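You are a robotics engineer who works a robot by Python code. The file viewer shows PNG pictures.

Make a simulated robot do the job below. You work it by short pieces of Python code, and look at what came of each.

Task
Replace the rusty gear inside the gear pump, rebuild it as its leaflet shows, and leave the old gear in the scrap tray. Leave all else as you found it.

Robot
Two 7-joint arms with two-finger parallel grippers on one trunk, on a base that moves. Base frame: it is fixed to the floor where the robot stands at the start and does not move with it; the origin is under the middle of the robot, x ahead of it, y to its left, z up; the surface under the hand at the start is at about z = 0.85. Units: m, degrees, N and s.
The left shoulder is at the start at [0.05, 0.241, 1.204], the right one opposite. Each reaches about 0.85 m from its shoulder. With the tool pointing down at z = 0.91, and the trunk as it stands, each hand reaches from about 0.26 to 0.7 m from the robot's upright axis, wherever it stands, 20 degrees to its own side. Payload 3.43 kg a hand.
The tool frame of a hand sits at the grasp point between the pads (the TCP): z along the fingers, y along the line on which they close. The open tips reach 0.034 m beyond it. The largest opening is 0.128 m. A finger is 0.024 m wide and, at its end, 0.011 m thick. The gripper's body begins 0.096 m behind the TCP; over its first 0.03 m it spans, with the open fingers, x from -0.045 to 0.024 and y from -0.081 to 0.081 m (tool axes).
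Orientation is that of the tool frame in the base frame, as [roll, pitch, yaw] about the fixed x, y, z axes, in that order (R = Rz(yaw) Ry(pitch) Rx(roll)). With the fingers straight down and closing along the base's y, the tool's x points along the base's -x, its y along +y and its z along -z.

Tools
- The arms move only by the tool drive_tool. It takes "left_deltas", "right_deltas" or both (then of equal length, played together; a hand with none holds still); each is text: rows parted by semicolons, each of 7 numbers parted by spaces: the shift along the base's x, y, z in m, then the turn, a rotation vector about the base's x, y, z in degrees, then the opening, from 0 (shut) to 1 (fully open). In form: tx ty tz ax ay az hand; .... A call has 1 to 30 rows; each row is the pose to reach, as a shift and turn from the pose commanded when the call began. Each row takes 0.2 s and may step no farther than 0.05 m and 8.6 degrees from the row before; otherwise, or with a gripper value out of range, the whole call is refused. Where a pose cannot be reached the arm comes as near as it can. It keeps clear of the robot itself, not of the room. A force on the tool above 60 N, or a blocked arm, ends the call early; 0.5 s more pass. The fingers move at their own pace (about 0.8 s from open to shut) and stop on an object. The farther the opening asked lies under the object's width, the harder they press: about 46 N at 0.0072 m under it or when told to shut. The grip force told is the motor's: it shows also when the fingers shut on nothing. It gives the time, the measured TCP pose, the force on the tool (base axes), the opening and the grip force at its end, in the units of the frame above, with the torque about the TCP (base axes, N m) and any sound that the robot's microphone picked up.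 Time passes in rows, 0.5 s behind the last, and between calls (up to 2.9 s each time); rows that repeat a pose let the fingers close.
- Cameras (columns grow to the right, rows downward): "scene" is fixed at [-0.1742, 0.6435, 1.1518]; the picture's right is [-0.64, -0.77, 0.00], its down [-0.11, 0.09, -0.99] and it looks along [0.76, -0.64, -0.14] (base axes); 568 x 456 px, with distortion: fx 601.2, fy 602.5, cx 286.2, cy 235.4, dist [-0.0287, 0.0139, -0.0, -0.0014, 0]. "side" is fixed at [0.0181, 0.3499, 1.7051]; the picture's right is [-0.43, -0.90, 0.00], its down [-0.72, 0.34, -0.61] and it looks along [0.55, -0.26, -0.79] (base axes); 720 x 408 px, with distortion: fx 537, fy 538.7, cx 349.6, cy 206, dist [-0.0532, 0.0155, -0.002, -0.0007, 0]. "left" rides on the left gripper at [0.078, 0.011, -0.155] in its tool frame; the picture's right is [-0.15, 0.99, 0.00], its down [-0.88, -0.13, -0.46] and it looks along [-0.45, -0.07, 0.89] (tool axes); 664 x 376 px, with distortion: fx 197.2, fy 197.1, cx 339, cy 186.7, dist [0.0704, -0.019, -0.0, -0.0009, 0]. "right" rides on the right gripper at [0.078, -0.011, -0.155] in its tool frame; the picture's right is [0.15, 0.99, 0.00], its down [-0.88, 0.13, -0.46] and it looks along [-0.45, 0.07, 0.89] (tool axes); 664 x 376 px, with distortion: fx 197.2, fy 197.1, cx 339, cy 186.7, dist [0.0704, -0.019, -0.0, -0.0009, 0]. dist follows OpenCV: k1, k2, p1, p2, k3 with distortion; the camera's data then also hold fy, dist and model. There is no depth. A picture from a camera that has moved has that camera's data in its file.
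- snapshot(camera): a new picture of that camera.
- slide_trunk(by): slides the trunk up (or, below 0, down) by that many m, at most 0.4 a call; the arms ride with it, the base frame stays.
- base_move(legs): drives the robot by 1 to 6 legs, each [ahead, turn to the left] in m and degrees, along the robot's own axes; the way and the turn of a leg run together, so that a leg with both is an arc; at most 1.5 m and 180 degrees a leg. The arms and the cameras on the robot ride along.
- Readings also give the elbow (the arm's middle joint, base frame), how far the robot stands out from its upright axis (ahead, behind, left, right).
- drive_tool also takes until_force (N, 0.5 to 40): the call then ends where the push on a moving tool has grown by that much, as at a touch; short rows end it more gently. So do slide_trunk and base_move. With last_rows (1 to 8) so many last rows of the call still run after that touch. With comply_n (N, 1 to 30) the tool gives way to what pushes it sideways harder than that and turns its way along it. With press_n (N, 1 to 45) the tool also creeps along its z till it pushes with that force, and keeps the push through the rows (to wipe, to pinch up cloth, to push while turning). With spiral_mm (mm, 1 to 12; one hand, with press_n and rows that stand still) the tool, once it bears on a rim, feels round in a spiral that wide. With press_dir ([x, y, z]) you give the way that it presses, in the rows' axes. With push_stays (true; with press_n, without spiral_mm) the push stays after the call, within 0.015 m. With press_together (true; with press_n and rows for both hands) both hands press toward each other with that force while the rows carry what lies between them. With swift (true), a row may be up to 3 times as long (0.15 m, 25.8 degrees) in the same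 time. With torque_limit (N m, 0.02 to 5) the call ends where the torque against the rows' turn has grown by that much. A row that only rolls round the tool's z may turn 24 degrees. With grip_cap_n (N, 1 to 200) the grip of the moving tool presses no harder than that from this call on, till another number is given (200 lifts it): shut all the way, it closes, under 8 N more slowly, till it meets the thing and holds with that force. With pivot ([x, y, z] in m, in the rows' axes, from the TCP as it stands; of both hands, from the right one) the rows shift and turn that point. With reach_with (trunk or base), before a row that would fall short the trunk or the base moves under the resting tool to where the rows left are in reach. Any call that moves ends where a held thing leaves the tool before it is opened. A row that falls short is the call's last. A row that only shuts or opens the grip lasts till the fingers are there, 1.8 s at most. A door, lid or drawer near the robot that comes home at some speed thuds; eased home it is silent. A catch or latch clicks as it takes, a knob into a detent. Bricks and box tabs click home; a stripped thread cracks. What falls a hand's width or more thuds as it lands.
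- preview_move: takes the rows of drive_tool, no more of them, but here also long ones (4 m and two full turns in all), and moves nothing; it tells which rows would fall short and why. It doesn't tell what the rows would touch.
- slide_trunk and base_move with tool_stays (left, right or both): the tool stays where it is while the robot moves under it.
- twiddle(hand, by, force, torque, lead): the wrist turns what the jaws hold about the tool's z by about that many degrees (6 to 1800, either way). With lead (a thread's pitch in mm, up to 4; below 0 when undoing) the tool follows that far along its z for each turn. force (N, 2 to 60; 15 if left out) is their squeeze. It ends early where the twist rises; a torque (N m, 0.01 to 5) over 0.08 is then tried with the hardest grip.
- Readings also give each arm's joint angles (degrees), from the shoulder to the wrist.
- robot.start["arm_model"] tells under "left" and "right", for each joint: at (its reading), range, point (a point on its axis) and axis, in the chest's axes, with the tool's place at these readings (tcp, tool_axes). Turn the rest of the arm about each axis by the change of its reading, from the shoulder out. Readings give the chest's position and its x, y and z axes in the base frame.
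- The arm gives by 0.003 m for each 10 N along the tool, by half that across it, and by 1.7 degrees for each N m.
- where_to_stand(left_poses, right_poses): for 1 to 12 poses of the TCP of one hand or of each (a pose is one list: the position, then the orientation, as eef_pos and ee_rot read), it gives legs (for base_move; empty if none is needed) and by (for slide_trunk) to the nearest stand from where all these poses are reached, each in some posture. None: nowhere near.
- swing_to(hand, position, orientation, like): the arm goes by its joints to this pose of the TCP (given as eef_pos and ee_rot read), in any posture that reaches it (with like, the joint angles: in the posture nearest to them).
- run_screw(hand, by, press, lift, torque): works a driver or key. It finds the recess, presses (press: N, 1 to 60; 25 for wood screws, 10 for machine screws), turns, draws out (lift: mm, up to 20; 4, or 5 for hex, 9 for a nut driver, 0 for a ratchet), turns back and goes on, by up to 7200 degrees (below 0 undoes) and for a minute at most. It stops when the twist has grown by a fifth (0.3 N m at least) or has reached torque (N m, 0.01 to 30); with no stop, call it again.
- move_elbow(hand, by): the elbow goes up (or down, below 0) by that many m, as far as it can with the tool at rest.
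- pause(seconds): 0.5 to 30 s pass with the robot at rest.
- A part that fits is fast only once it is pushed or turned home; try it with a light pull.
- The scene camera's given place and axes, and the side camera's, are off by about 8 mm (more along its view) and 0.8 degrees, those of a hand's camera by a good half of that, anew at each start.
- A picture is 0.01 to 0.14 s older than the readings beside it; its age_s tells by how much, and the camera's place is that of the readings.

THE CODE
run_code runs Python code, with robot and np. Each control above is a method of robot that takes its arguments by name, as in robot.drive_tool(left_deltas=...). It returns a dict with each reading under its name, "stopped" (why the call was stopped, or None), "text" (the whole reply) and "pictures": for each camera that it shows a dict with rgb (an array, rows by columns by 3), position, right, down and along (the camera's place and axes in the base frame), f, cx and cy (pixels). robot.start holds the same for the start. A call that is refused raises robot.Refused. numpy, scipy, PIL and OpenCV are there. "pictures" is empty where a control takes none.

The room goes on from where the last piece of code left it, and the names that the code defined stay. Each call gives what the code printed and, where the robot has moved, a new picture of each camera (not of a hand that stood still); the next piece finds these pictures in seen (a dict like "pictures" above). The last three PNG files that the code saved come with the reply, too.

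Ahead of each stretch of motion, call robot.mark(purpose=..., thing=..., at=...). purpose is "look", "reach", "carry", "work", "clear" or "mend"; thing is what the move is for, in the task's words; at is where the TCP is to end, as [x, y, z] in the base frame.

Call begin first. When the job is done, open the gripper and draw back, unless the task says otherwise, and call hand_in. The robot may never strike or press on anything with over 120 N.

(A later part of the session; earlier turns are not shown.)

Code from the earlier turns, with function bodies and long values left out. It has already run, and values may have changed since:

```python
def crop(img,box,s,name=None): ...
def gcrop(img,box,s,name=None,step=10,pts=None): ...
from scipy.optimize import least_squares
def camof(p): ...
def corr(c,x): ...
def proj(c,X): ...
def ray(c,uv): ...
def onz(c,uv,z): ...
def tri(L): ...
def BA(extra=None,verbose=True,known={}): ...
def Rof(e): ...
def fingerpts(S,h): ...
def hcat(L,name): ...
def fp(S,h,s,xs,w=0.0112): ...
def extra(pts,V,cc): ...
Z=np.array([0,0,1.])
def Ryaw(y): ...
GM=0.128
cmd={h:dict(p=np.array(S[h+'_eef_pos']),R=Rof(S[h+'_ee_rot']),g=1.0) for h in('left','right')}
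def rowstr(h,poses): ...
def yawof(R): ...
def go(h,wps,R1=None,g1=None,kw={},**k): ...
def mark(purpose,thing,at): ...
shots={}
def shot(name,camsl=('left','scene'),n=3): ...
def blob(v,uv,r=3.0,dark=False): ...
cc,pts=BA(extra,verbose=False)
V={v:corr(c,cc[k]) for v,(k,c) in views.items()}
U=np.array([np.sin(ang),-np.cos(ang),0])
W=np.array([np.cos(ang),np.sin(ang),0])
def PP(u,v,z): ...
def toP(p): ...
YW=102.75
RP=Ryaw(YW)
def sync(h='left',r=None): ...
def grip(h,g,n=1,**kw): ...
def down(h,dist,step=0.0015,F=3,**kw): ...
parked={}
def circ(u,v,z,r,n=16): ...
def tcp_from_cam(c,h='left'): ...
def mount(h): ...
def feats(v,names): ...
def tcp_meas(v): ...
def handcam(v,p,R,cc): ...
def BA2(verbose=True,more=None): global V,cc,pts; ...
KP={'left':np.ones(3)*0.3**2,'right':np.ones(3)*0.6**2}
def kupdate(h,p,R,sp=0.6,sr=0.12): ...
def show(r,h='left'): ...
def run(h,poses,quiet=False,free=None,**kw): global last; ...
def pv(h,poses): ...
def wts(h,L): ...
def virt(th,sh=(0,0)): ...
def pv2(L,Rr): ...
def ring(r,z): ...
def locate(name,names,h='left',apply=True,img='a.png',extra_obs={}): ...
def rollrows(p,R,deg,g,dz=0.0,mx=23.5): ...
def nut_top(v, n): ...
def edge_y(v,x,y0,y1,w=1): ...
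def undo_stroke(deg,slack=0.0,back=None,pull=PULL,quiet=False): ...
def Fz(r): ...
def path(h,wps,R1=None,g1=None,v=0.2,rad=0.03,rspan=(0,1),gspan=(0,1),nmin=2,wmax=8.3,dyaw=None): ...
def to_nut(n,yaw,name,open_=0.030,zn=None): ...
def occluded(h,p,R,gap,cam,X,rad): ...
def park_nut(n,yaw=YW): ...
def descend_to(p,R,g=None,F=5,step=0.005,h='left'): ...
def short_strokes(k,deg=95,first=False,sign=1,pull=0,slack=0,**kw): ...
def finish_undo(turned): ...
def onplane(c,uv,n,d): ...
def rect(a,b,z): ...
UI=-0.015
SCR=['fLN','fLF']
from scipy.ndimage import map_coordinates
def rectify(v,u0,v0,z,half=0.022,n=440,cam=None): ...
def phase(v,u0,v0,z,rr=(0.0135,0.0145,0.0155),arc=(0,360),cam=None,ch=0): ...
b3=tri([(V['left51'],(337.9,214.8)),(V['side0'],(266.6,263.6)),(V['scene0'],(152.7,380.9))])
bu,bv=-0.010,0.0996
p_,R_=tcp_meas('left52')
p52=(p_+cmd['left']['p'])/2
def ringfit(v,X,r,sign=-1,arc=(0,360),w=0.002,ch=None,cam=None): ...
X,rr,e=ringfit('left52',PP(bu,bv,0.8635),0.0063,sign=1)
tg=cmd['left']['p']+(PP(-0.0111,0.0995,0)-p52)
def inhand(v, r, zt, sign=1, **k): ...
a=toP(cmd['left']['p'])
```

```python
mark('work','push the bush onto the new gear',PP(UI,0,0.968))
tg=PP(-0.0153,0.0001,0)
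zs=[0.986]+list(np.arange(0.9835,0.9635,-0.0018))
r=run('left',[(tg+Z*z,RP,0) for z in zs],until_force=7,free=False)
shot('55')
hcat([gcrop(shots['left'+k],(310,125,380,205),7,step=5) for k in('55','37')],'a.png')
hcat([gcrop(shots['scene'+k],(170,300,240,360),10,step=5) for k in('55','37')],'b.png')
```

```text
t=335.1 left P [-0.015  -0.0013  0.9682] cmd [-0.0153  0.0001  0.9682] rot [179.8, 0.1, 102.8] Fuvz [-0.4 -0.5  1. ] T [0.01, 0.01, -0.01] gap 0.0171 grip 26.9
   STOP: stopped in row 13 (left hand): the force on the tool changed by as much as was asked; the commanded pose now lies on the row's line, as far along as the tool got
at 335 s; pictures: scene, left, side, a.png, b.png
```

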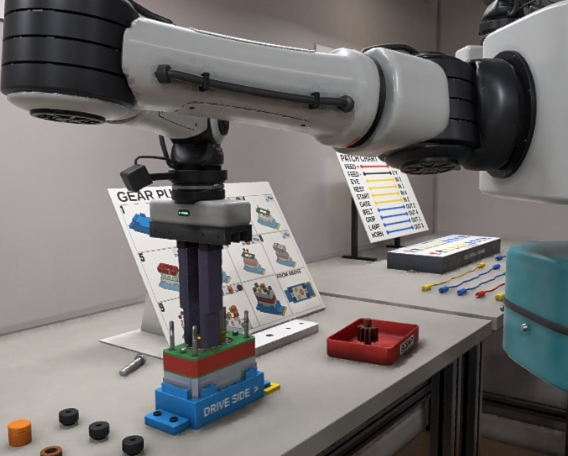

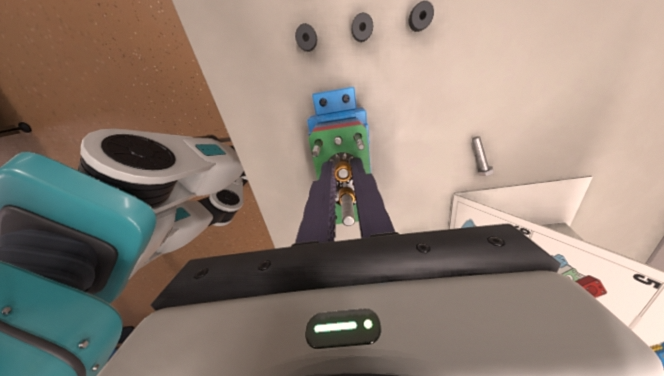

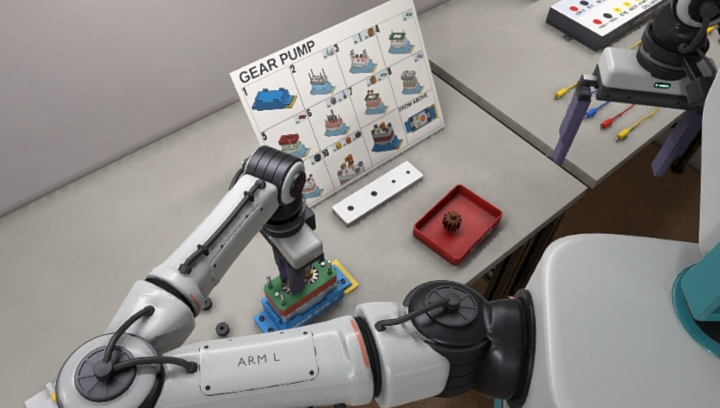

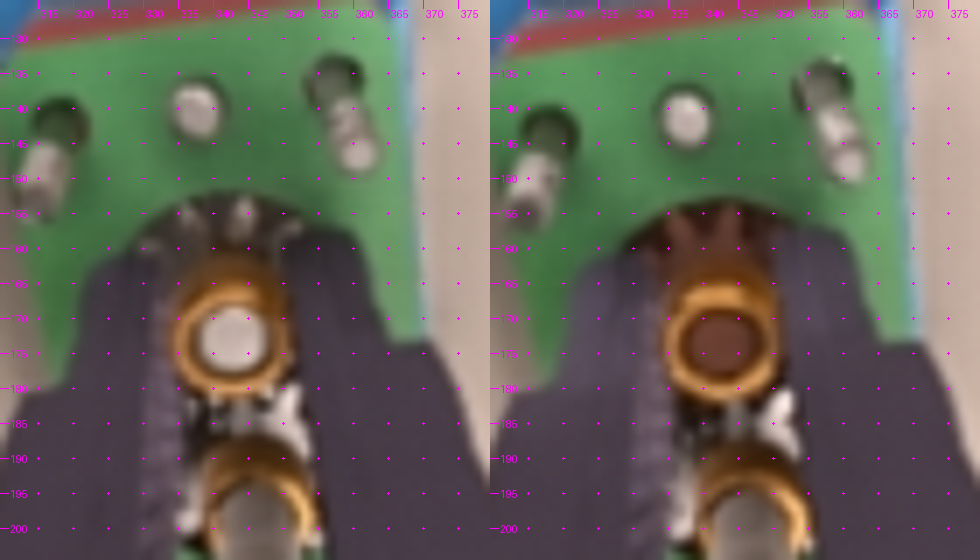

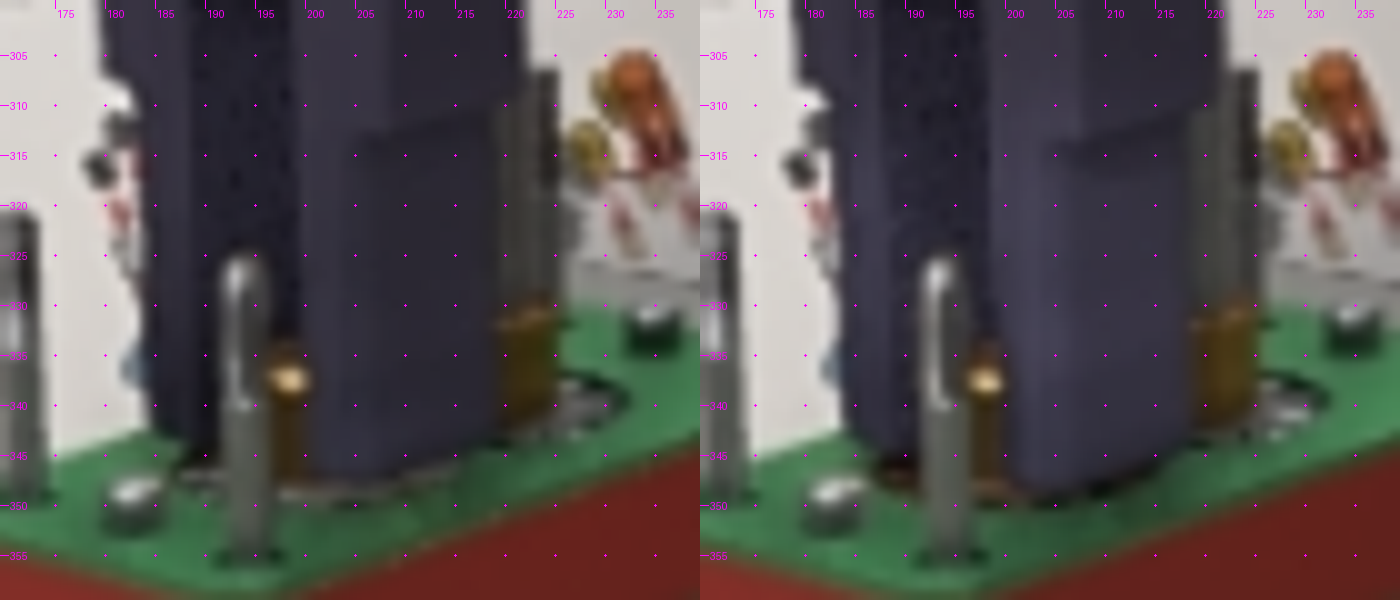

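```python
mark('clear','bush on the new gear',PP(UI,0,1.02))
grip('left',0.027/GM,quiet=True,grip_cap_n=200)
cp,cR=parked['cover']; a=toP(cp)
mark('reach','pump cover',cp)
rows=path('left',[PP(UI,0,1.03),PP(-0.12,0.03,1.03),PP(a[0],a[1],0.975),PP(a[0],a[1],0.945)],RP,0.074/GM,rad=[0.022,0.06,0.025],gspan=(0.2,0.8))
t=robot.preview_move(left_deltas=rowstr('left',rows+[(cp,RP,0.5)]))['text']; print(t)
r=run('left',rows)
shot('56',('left','scene','side'))
p_,R_=tcp_meas('left56'); p56=(p_+cmd['left']['p'])/2; V['left56']=handcam('left56',p56,R_,cc)
CH={'a':(-0.046,-0.0196),'b':(-0.046,0.0196),'d1':(-0.046,0),'c':(0.046,-0.0196),'d':(0.046,0.0196),'d2':(0.046,0),'s':(0.015,0)}
def cover_fit(v,cam,c0,names=('a','b','d1','c','d','d2','s')):
    P_=[];Q=[]
    for n in names:
        X=c0+U*CH[n][0]+W*CH[n][1]; X2,rr,e=ringfit(v,X,0.0066 if n=='s' else 0.0038,sign=1,w=0.0022,cam=cam)
        P_.append(CH[n]);Q.append(toP(X2)[:2]-toP(c0)[:2])
    P_=np.array(P_);Q=np.array(Q)
    s=least_squares(lambda x:((P_@np.array([[np.cos(x[2]),np.sin(x[2])],[-np.sin(x[2]),np.cos(x[2])]]))*(1+x[3])+x[:2]-Q).ravel()/0.0002,[0,0,0,0],x_scale=0.001,loss='cauchy')
    return (s.x[:2]*1000).round(2),round(np.degrees(s.x[2]),2),round(s.x[3],4),round(np.abs(s.fun).max()*.2,2)
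ztop=0.953-0.969+cp[2]
print('now',cover_fit('left56',V['left56'],PP(a[0]+0.0007,a[1],ztop)))
camT=handcam('left33',PP(0,0,0.969),RP,cc)
for v_ in('left33','left34'): print(v_,cover_fit(v_,camT,PP(0.0007,0,0.953)))
gcrop(shots['left56'],(280,80,400,220),7,'a.png',pts=proj(V['left56'],np.array([PP(a[0]+0.0007+x,a[1]+y,ztop) for x,y in CH.values()])))
hcat([gcrop(shots['scene'+k],(160,295,260,365),7,step=10) for k in('56','34')],'b.png')
```

```text
every row is in reach
t=339.2 left P [-0.3857  0.06    0.9441] cmd [-0.3859  0.06    0.9444] rot [-180.0, 0.0, 102.4] Fuvz [ 1.5  0.3 -0.3] T [0.01, 0.02, -0.06] gap 0.0739 grip 0.0
now (array([-0.07, -1.2 ]), np.float64(0.06), np.float64(0.0074), np.float64(0.17))
left33 (array([ 0.4 , -0.17]), np.float64(0.15), np.float64(0.0056), np.float64(0.14))
left34 (array([ 0.48, -0.16]), np.float64(0.12), np.float64(0.0052), np.float64(0.35))
at 339 s; pictures: scene, left, side, a.png, b.png
```

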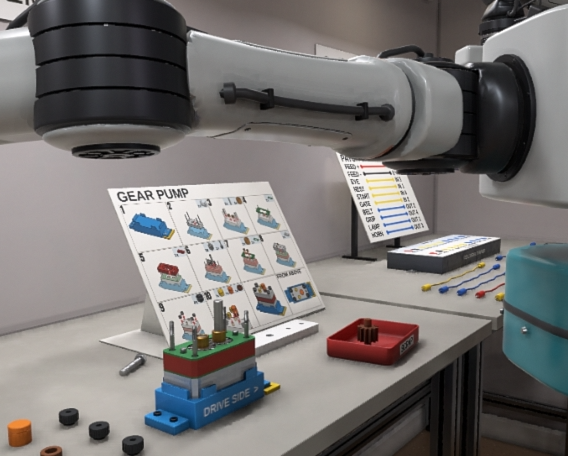

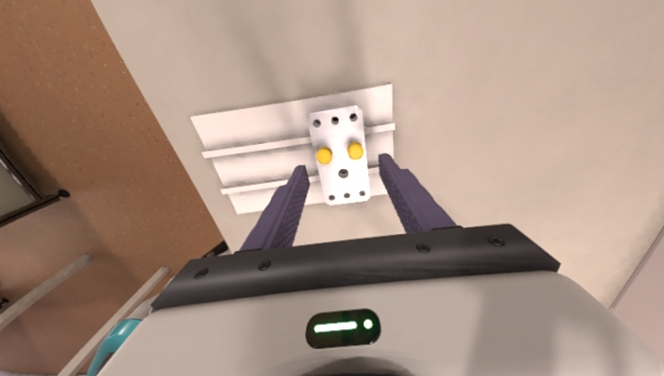

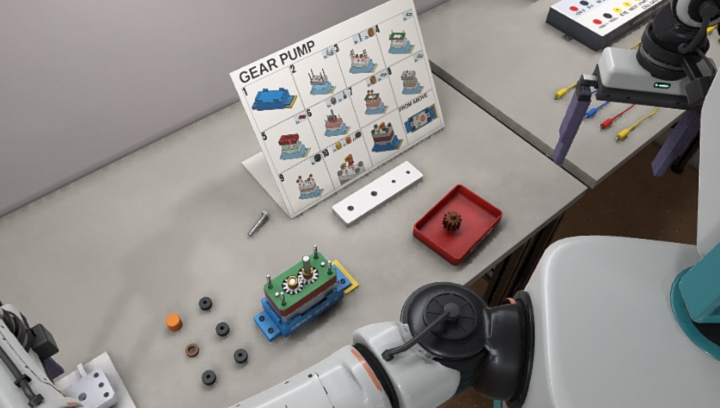

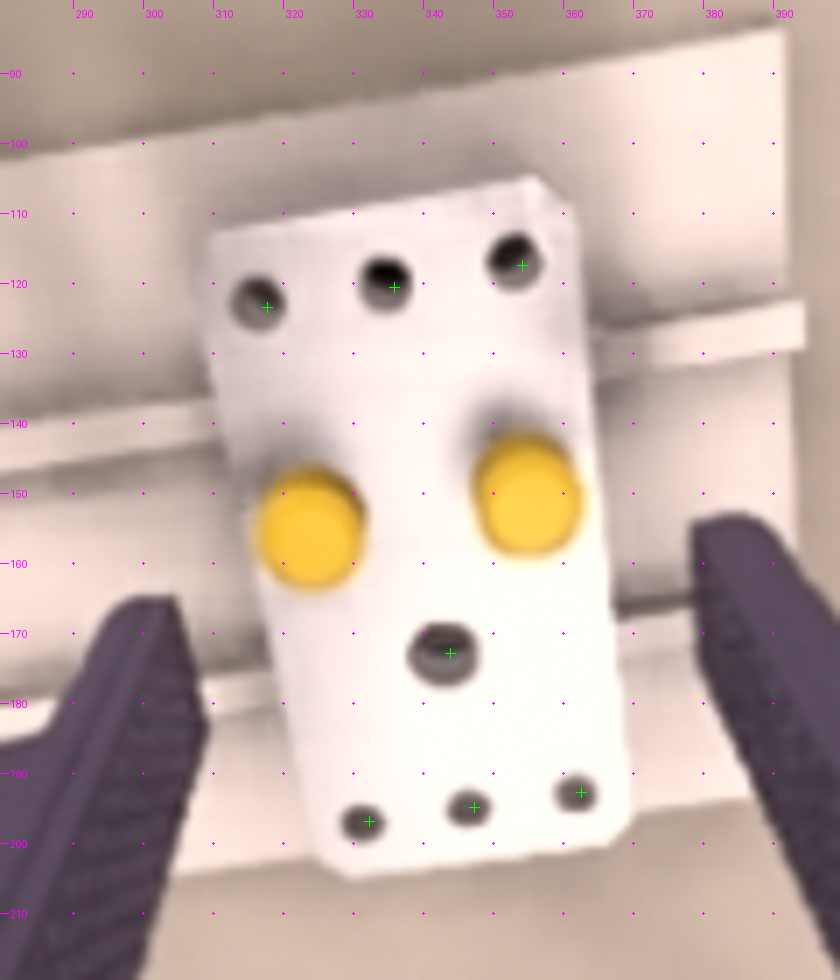

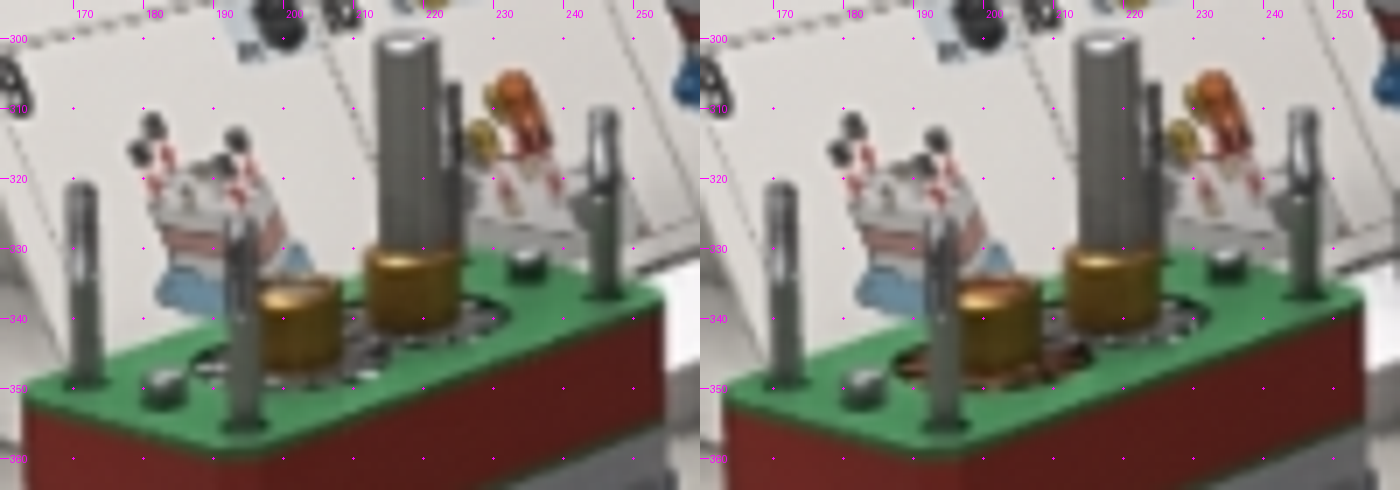

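```python
tg=cmd['left']['p']+(PP(a[0]-0.0005,a[1]-0.0010,0)-p56); tg[2]=cp[2]+0.0003
r=descend_to(tg,RP,step=0.008)
r=grip('left',0.0)
shot('57'); print(cover_fit('left57',camT,PP(0.0007,0,0.953)))
mark('carry','cover onto the pump',PP(0,0,0.969))
b=toP(cmd['left']['p'])
r=go('left',[PP(b[0],b[1],0.975),PP(-0.13,0.025,1.048),PP(0,0,1.056),PP(0,0,1.033)],RP,rad=[0.04,0.06,0.018])
shot('58',('scene','side'))
F=locate('58',SCR,img=None)
print(cover_fit('left58',camT,PP(0.0007,0,0.953)))
hcat([gcrop(shots['left'+k],(295,70,385,230),6,step=10) for k in('58','33')],'a.png')
hcat([gcrop(shots['scene'+k],(155,255,260,365),7,step=10) for k in('58','33')],'b.png')
print({n:(blob('left58',proj(V['left58'],pts[n])[0],5,True),blob('left33',proj(V['left58'],pts[n])[0],5,True)) for n in SCR})
```

```text
t=341.4 left P [-0.3858  0.06    0.9015] cmd [-0.3865  0.0592  0.9007] rot [-180.0, -0.1, 103.0] Fuvz [1.2 0.1 0.7] T [0.0, -0.01, -0.01] gap 0.0739 grip 0.1
t=342.5 left P [-0.3858  0.06    0.9015] cmd [-0.3865  0.0592  0.9007] rot [-180.0, -0.1, 103.0] Fuvz [-0.1 -0.4  0. ] T [-0.05, -0.09, 0.01] gap 0.0579 grip 45.9
(array([ 0.29, -0.12]), np.float64(-0.16), np.float64(0.0074), np.float64(0.25))
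t=346.0 left P [ 0.0023 -0.0001  1.0342] cmd [0.    0.    1.033] rot [-180.0, -0.1, 103.0] Fuvz [ 0.  -0.7 -3.5] T [0.01, 0.02, -0.02] gap 0.0579 grip 46.4
loc [ 0.0017 -0.0002  1.0342] tip [ 0.0016 -0.0002  1.0002] [180.    -0.17 103.04] vs read [-0.3  0.4  0. ] vs cmd [ 0.2 -1.7  1.2] {'fLN': 0.1, 'fLF': 0.03}
(array([ 0.33, -0.14]), np.float64(-0.14), np.float64(0.0083), np.float64(0.15))
{'fLN': ((324.1, 86.65), (324.06, 87.74)), 'fLF': ((342.78, 83.44), (342.81, 84.38))}
at 346 s; pictures: scene, left, side, a.png, b.png
```

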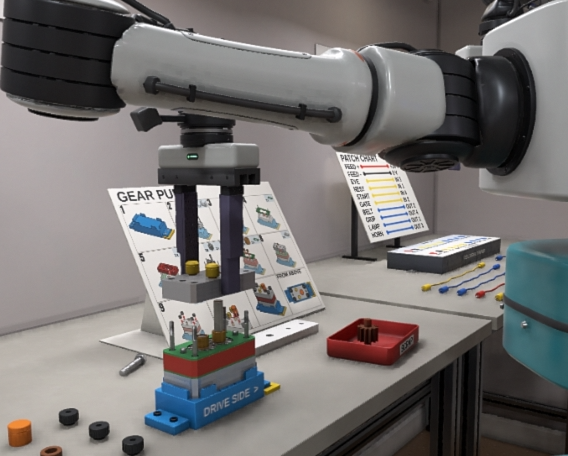

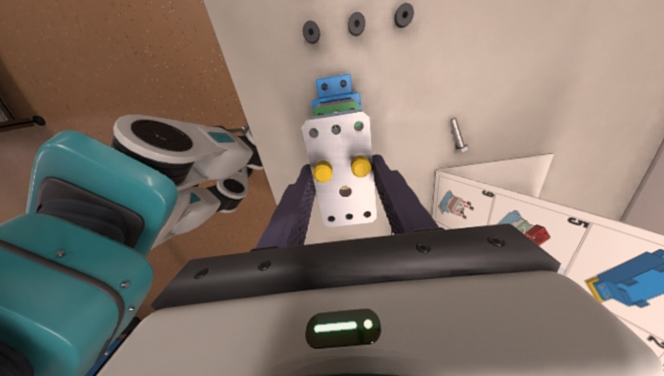

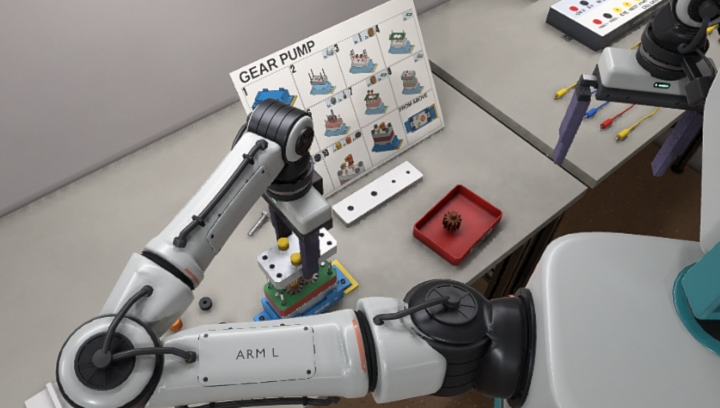

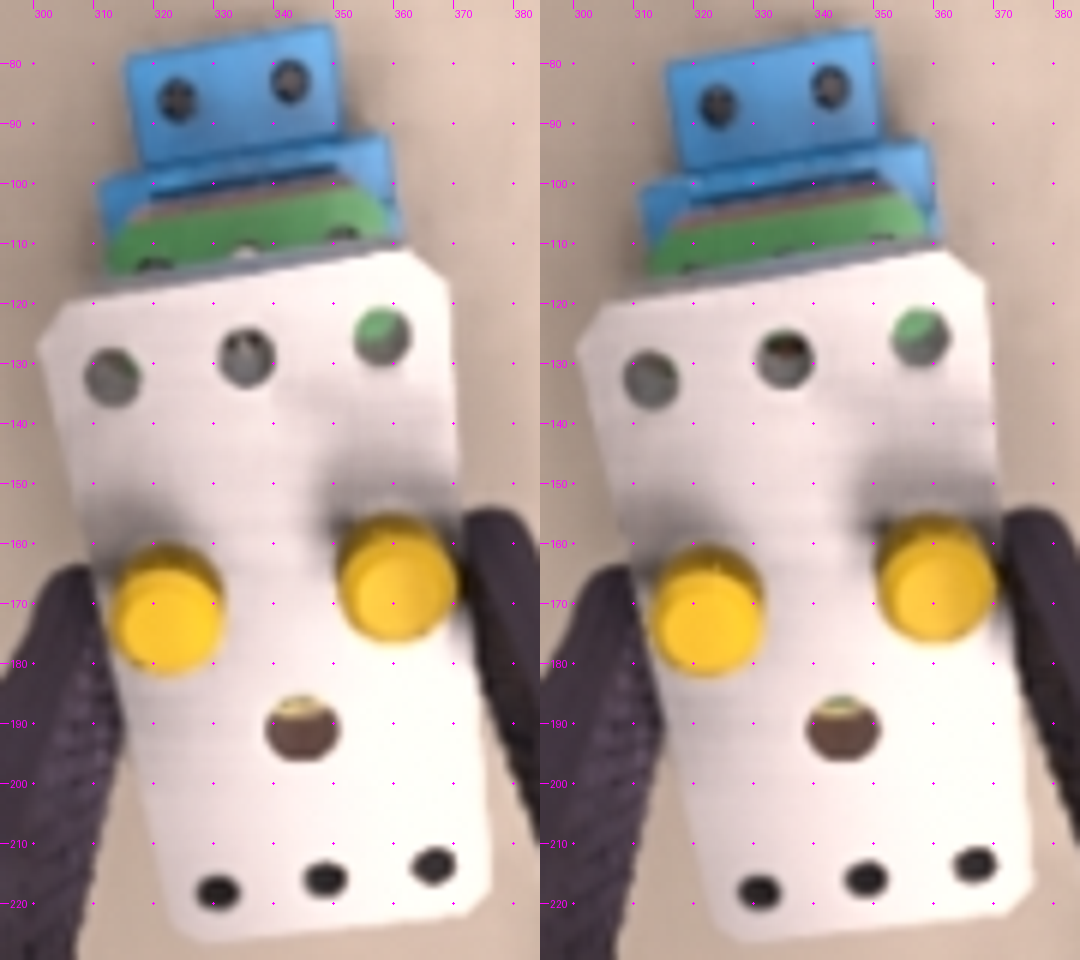

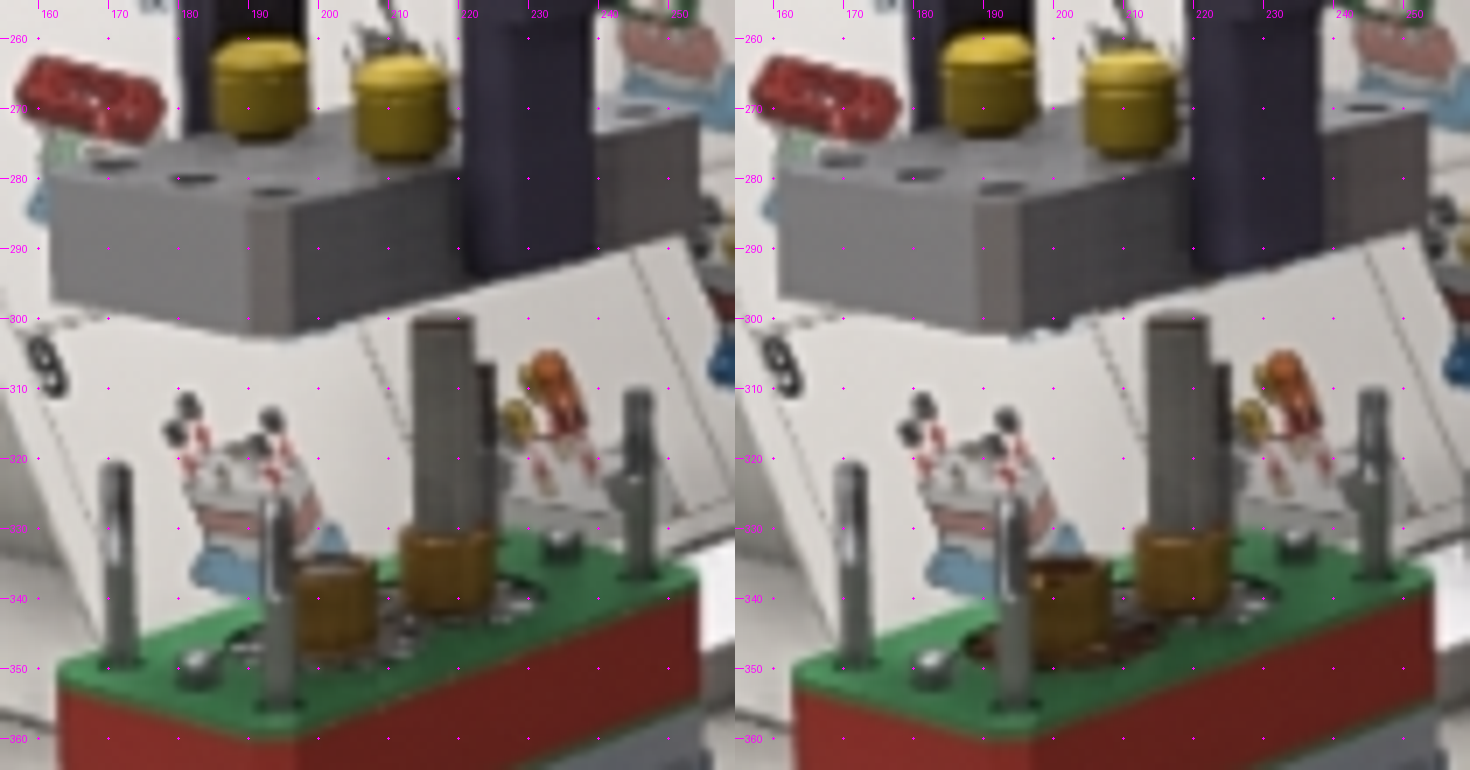

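```python
mark('work','set the cover down over studs and bushes',PP(0,0,0.969))
Rc=cmd['left']['R']; tg=PP(-0.0006,0,0)
zs=[1.031,1.028]+list(np.arange(1.0245,0.9645,-0.0025))
r=run('left',[(tg+Z*z,Rc,0) for z in zs],until_force=10,free=False)
shot('59')
hcat([gcrop(shots['scene'+k],(155,275,260,385),7,step=10) for k in('59','30')],'b.png')
hcat([gcrop(shots['left'+k],(295,70,385,230),6,step=10) for k in('59','31')],'a.png')
```

```text
t=349.1 left P [-0.0027  0.0004  1.0052] cmd [-0.0006 -0.      1.0052] rot [179.8, 0.3, 102.9] Fuvz [ 0.3 -0.3 -2.2] T [-0.04, -0.01, 0.0] gap 0.0579 grip 45.8
   STOP: stopped in row 13 (left hand): the force on the tool changed by as much as was asked; the commanded pose now lies on the row's line, as far along as the tool got
at 349 s; pictures: scene, left, side, b.png, a.png
```

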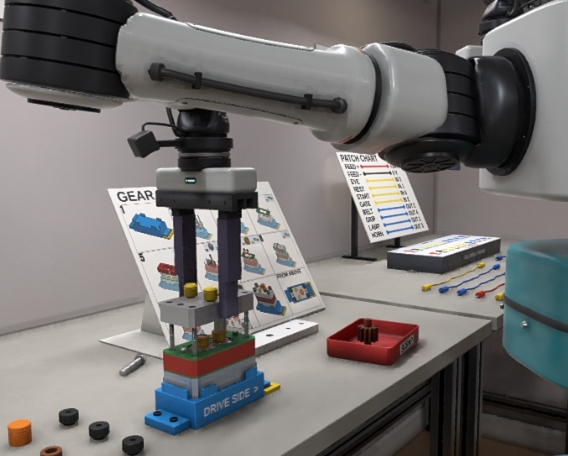

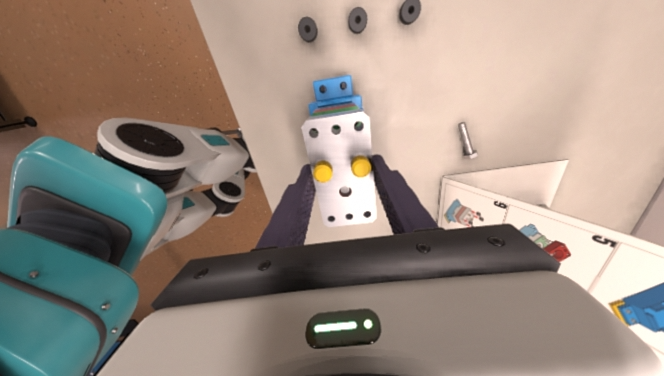

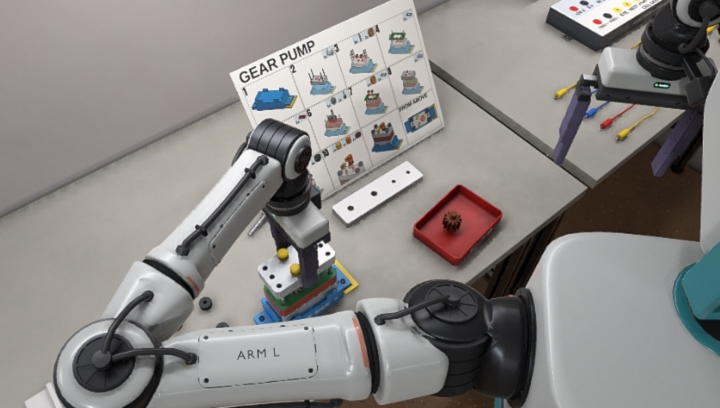

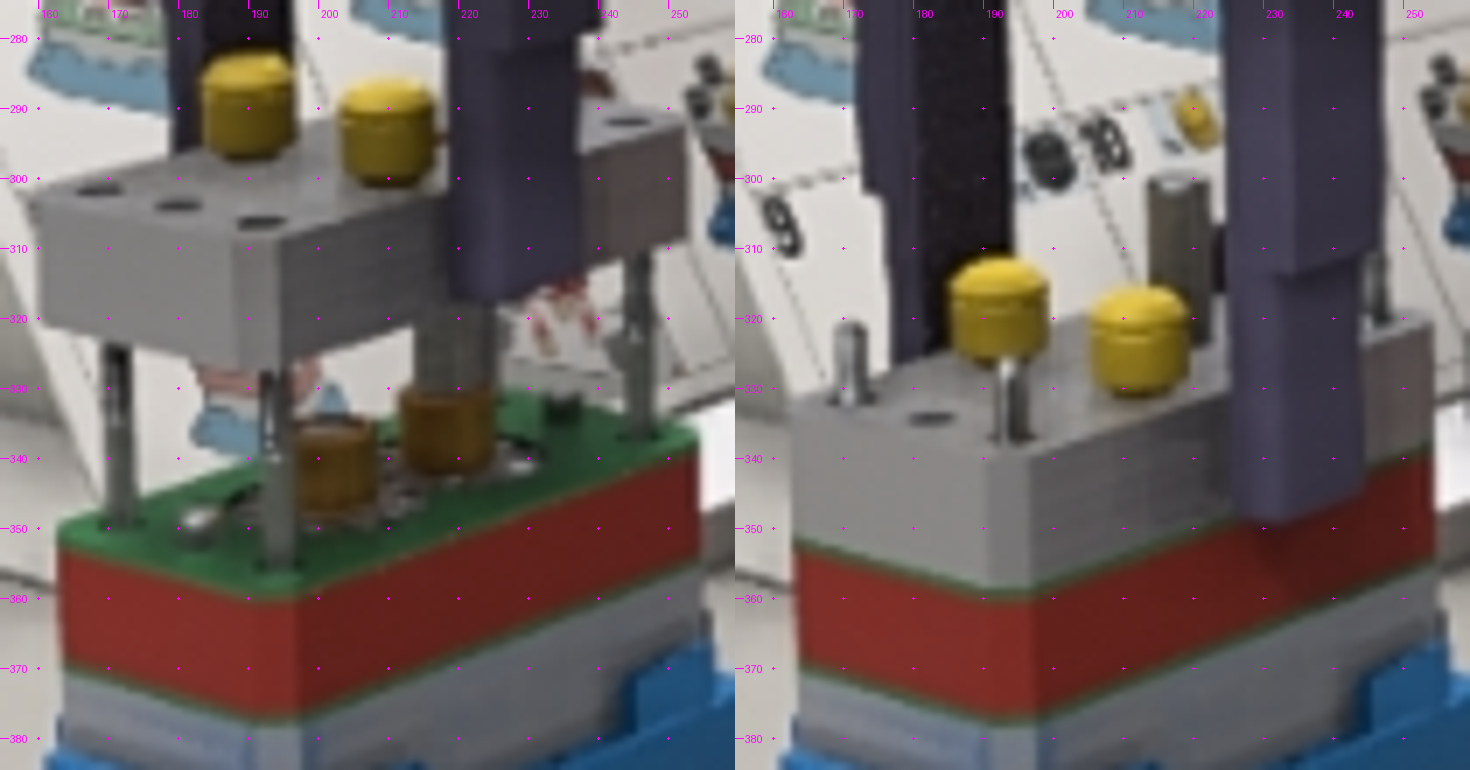

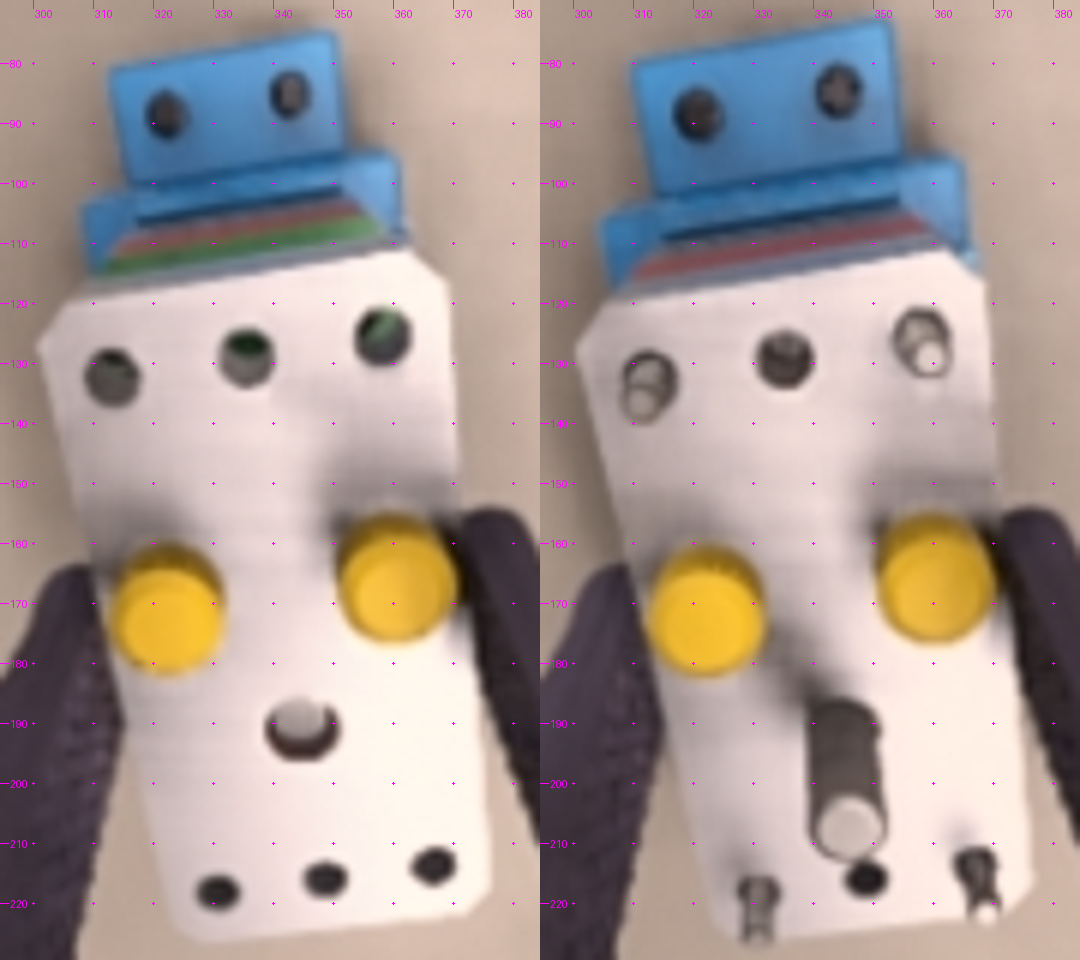

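```python
F=locate('59',SCR,apply=False,img=None)
zt=0.953+(1.0052-0.969)
for n,uv in (('a',(191.9,306.2)),('b',(168.7,301.6)),('d1',(180,303.9)),('c',(244.3,291.9))):
    b=blob('scene59',uv,4,True); pr=proj(V['scene0'],PP(*CH[n],zt))[0]; print(n,b,pr.round(2))
# reference: same holes with the cover 16 mm up, still on the studs
for n,uv in (('a',(193.5,323.8)),('b',(170.7,318.8)),('d1',(182.2,321.2)),('c',(245.2,308.3))):
    b=blob('scene32',uv,4,True); pr=proj(V['scene0'],PP(*CH[n],0.969))[0]; print('ref',n,b,pr.round(2))
print(proj(V['scene0'],PP(0.001,0,zt))-proj(V['scene0'],PP(0,0,zt)),proj(V['scene0'],PP(0,0.001,zt))-proj(V['scene0'],PP(0,0,zt)))
shot('59',('side',))
for n in ('a','b','d1','c'):
    pr=proj(V['side0'],PP(*CH[n],zt))[0]; b=blob('side59',pr+[-0.8,0.5],3.5,True); print('side',n,toP(onz(V['side0'],b,zt))[:2]-CH[n])
```

```text
loc [-0.0023  0.0005  1.0062] tip [-0.0021  0.0006  0.9722] [179.81   0.32 102.91] vs read [ 0.1 -0.5  0. ] vs cmd [0.1 1.8 1. ] {'fLN': 0.04, 'fLF': 0.05}
a (191.86, 306.63) [193.02 306.81]
b (169.01, 301.69) [170.18 302.11]
d1 (180.11, 303.87) [181.41 304.43]
c (235.82, 298.47) [245.32 292.86]
ref a (198.92, 328.52) [193.44 323.75]
ref b (171.0, 318.92) [170.67 318.52]
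ref d1 (181.96, 321.41) [181.86 321.09]
ref c (238.52, 315.43) [245.52 308.27]
[[ 0.5695 -0.1464]] [[-0.5766 -0.1081]]
side a [-0.0015  0.0008]
side b [-0.0014  0.0007]
side d1 [-0.0014  0.0009]
side c [-0.0011  0.0016]
at 349 s; pictures: none, as the robot has not moved
```

```python
c=cmd['left']; tg=c['p']+U*0.0014-W*0.0007; z0=tg[2]; tg[2]=0
zs=[z0+0.0006,z0+0.0006]+list(np.arange(z0-0.001,0.9645,-0.002))
r=run('left',[(tg+Z*z,c['R'],0) for z in zs],until_force=10,free=False)
shot('60')
hcat([gcrop(shots['scene'+k],(155,275,260,385),7,step=10) for k in('60','30')],'b.png')
hcat([gcrop(shots['left'+k],(295,70,385,230),6,step=10) for k in('60','31')],'a.png')
```

```text
t=353.8 left P [-0.0005 -0.0005  0.968 ] cmd [ 0.0008 -0.0007  0.9662] rot [179.9, -0.1, 103.0] Fuvz [0.1 0.2 1.8] T [0.1, 0.1, 0.09] gap 0.0579 grip 46.2
at 354 s; pictures: scene, left, side, b.png, a.png
```

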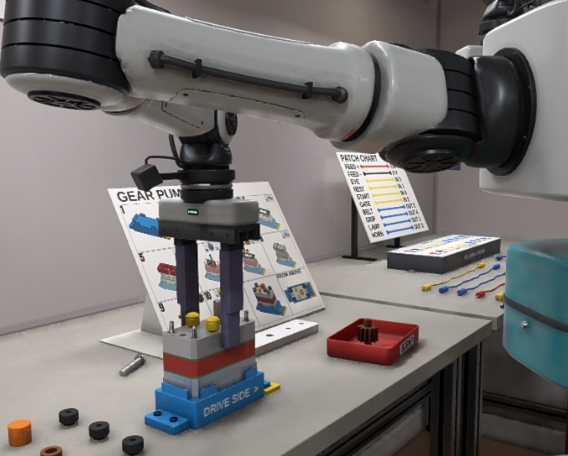

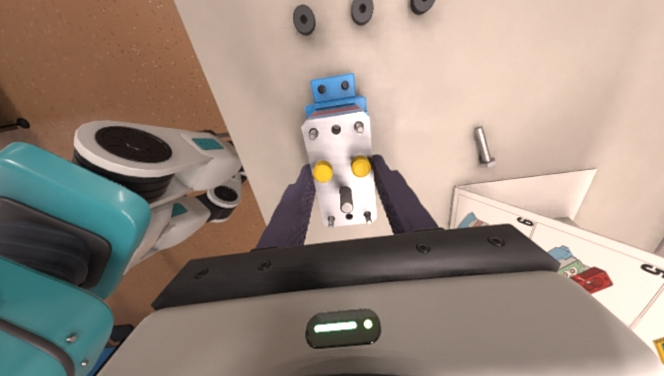

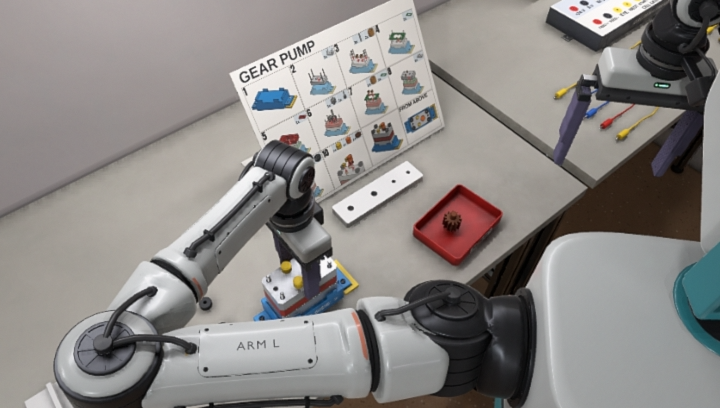

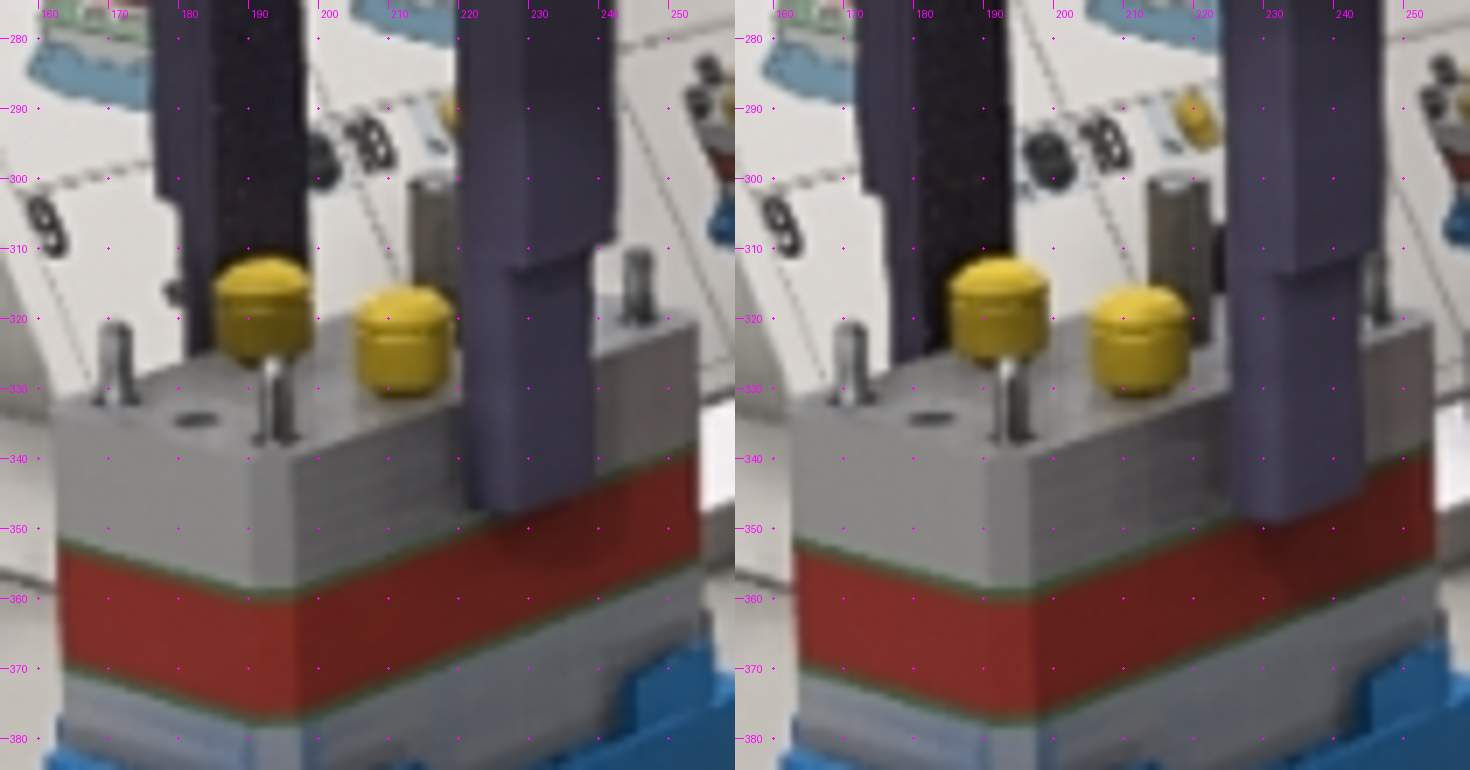

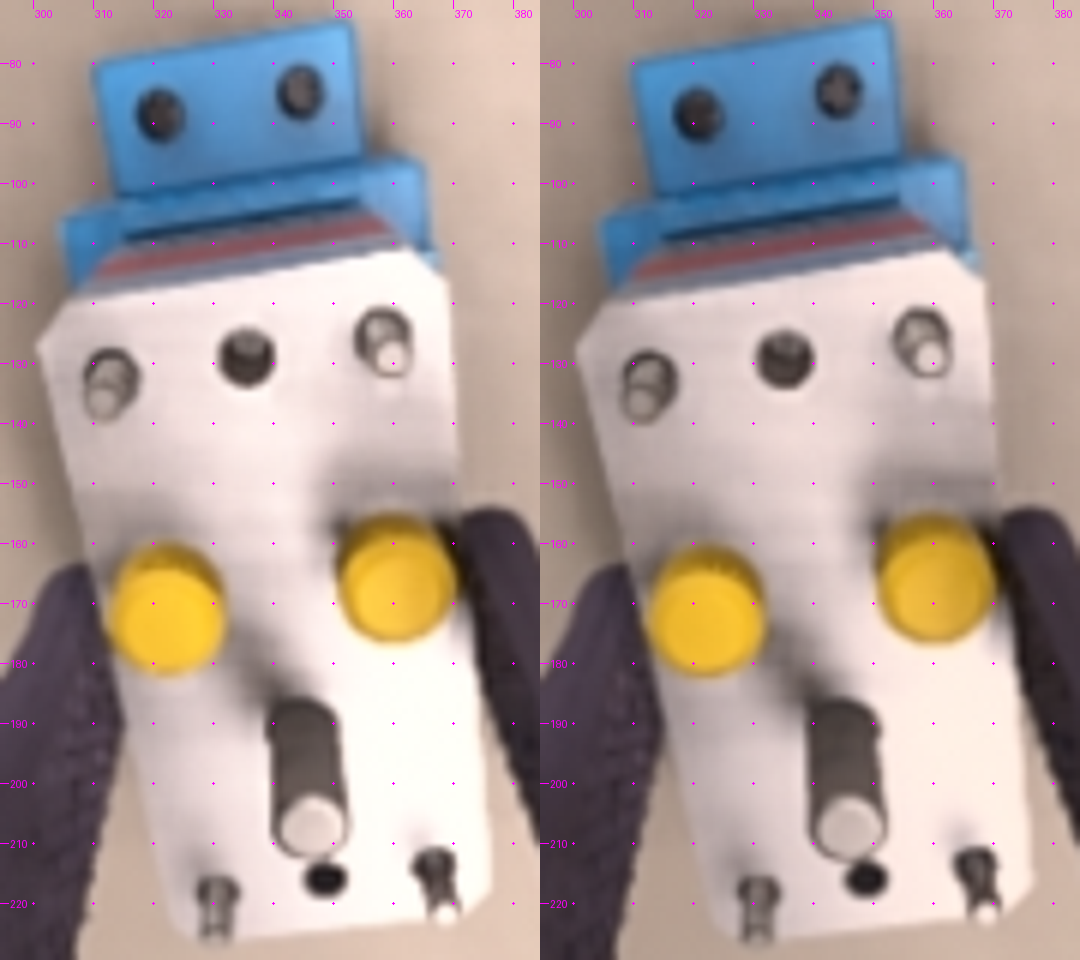

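```python
r=down('left',0.005,step=0.001,F=10)
cmd['left']['p']=PP(-0.0007,-0.0001,0.9688); KP['left']=np.ones(3)*0.5**2
mark('clear','pump cover',PP(0,0,1.03))
grip('left',0.072/GM,quiet=True)
def hover_part(n,yaw,name,z=0.915,open_=0.032,thing='thumb nut on the bench',ztop=0.865,r=0.011,sign=1,zup=1.035,ch=None):
    pp,_=parked[n]; a=toP(pp); b=toP(cmd['left']['p'])
    mark('reach',thing,pp)
    go('left',[PP(b[0],b[1],zup),PP(a[0],a[1],zup-0.02),PP(a[0],a[1],z)],Ryaw(yaw),open_/GM,rad=[0.022,0.06],rspan=(0.22,0.85),gspan=(0.3,0.8))
    shot(name); v='left'+name
    p_,R_=tcp_meas(v); p=(p_+cmd['left']['p'])/2; V[v]=handcam(v,p,R_,cc)
    # far half of the top rim, which stands against the bench
    a0=np.degrees(np.arctan2(-R_[:,0]@W,-R_[:,0]@U))
    X,rr,e=ringfit(v,PP(a[0],a[1],ztop),r,sign=sign,arc=(a0-105,a0+105),w=0.003,ch=ch)
    print('part',toP(X),'r %.2f e %.2f'%(rr*1000,e),'from hand',((X-p)[:2]*1000).round(1))
    gcrop(shots[v],(310,130,380,200),9,'a.png',step=10,pts=proj(V[v],circ(*toP(X),rr,12)))
    return cmd['left']['p']+(X-p),rr,e
YA=YW+51.3
tg,rr,e=hover_part('A',YA,'61')
gcrop(shots['scene61'],(150,285,280,400),7,'b.png')
```

```text
t=355.5 left P [-0.0005 -0.0005  0.9679] cmd [ 0.0008 -0.0007  0.9662] rot [179.9, -0.2, 103.0] Fuvz [ 0.4 -0.2 -2.5] T [0.01, 0.06, 0.02] gap 0.0579 grip 45.8
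   STOP: stopped in row 5 (left hand): the force on the tool changed by as much as was asked; the commanded pose now lies on the row's line, as far along as the tool got
t=359.1 left P [-0.2016 -0.0197  0.914 ] cmd [-0.2008 -0.0197  0.9145] rot [179.8, 0.3, 153.9] Fuvz [ 0.3 -0.1 -0.2] T [0.01, -0.01, 0.03] gap 0.0316 grip 0.2
part [-0.2004 -0.0204  0.865 ] r 11.00 e 0.08 from hand [-0.3 -0.7]
at 359 s; pictures: scene, left, side, a.png, b.png
```

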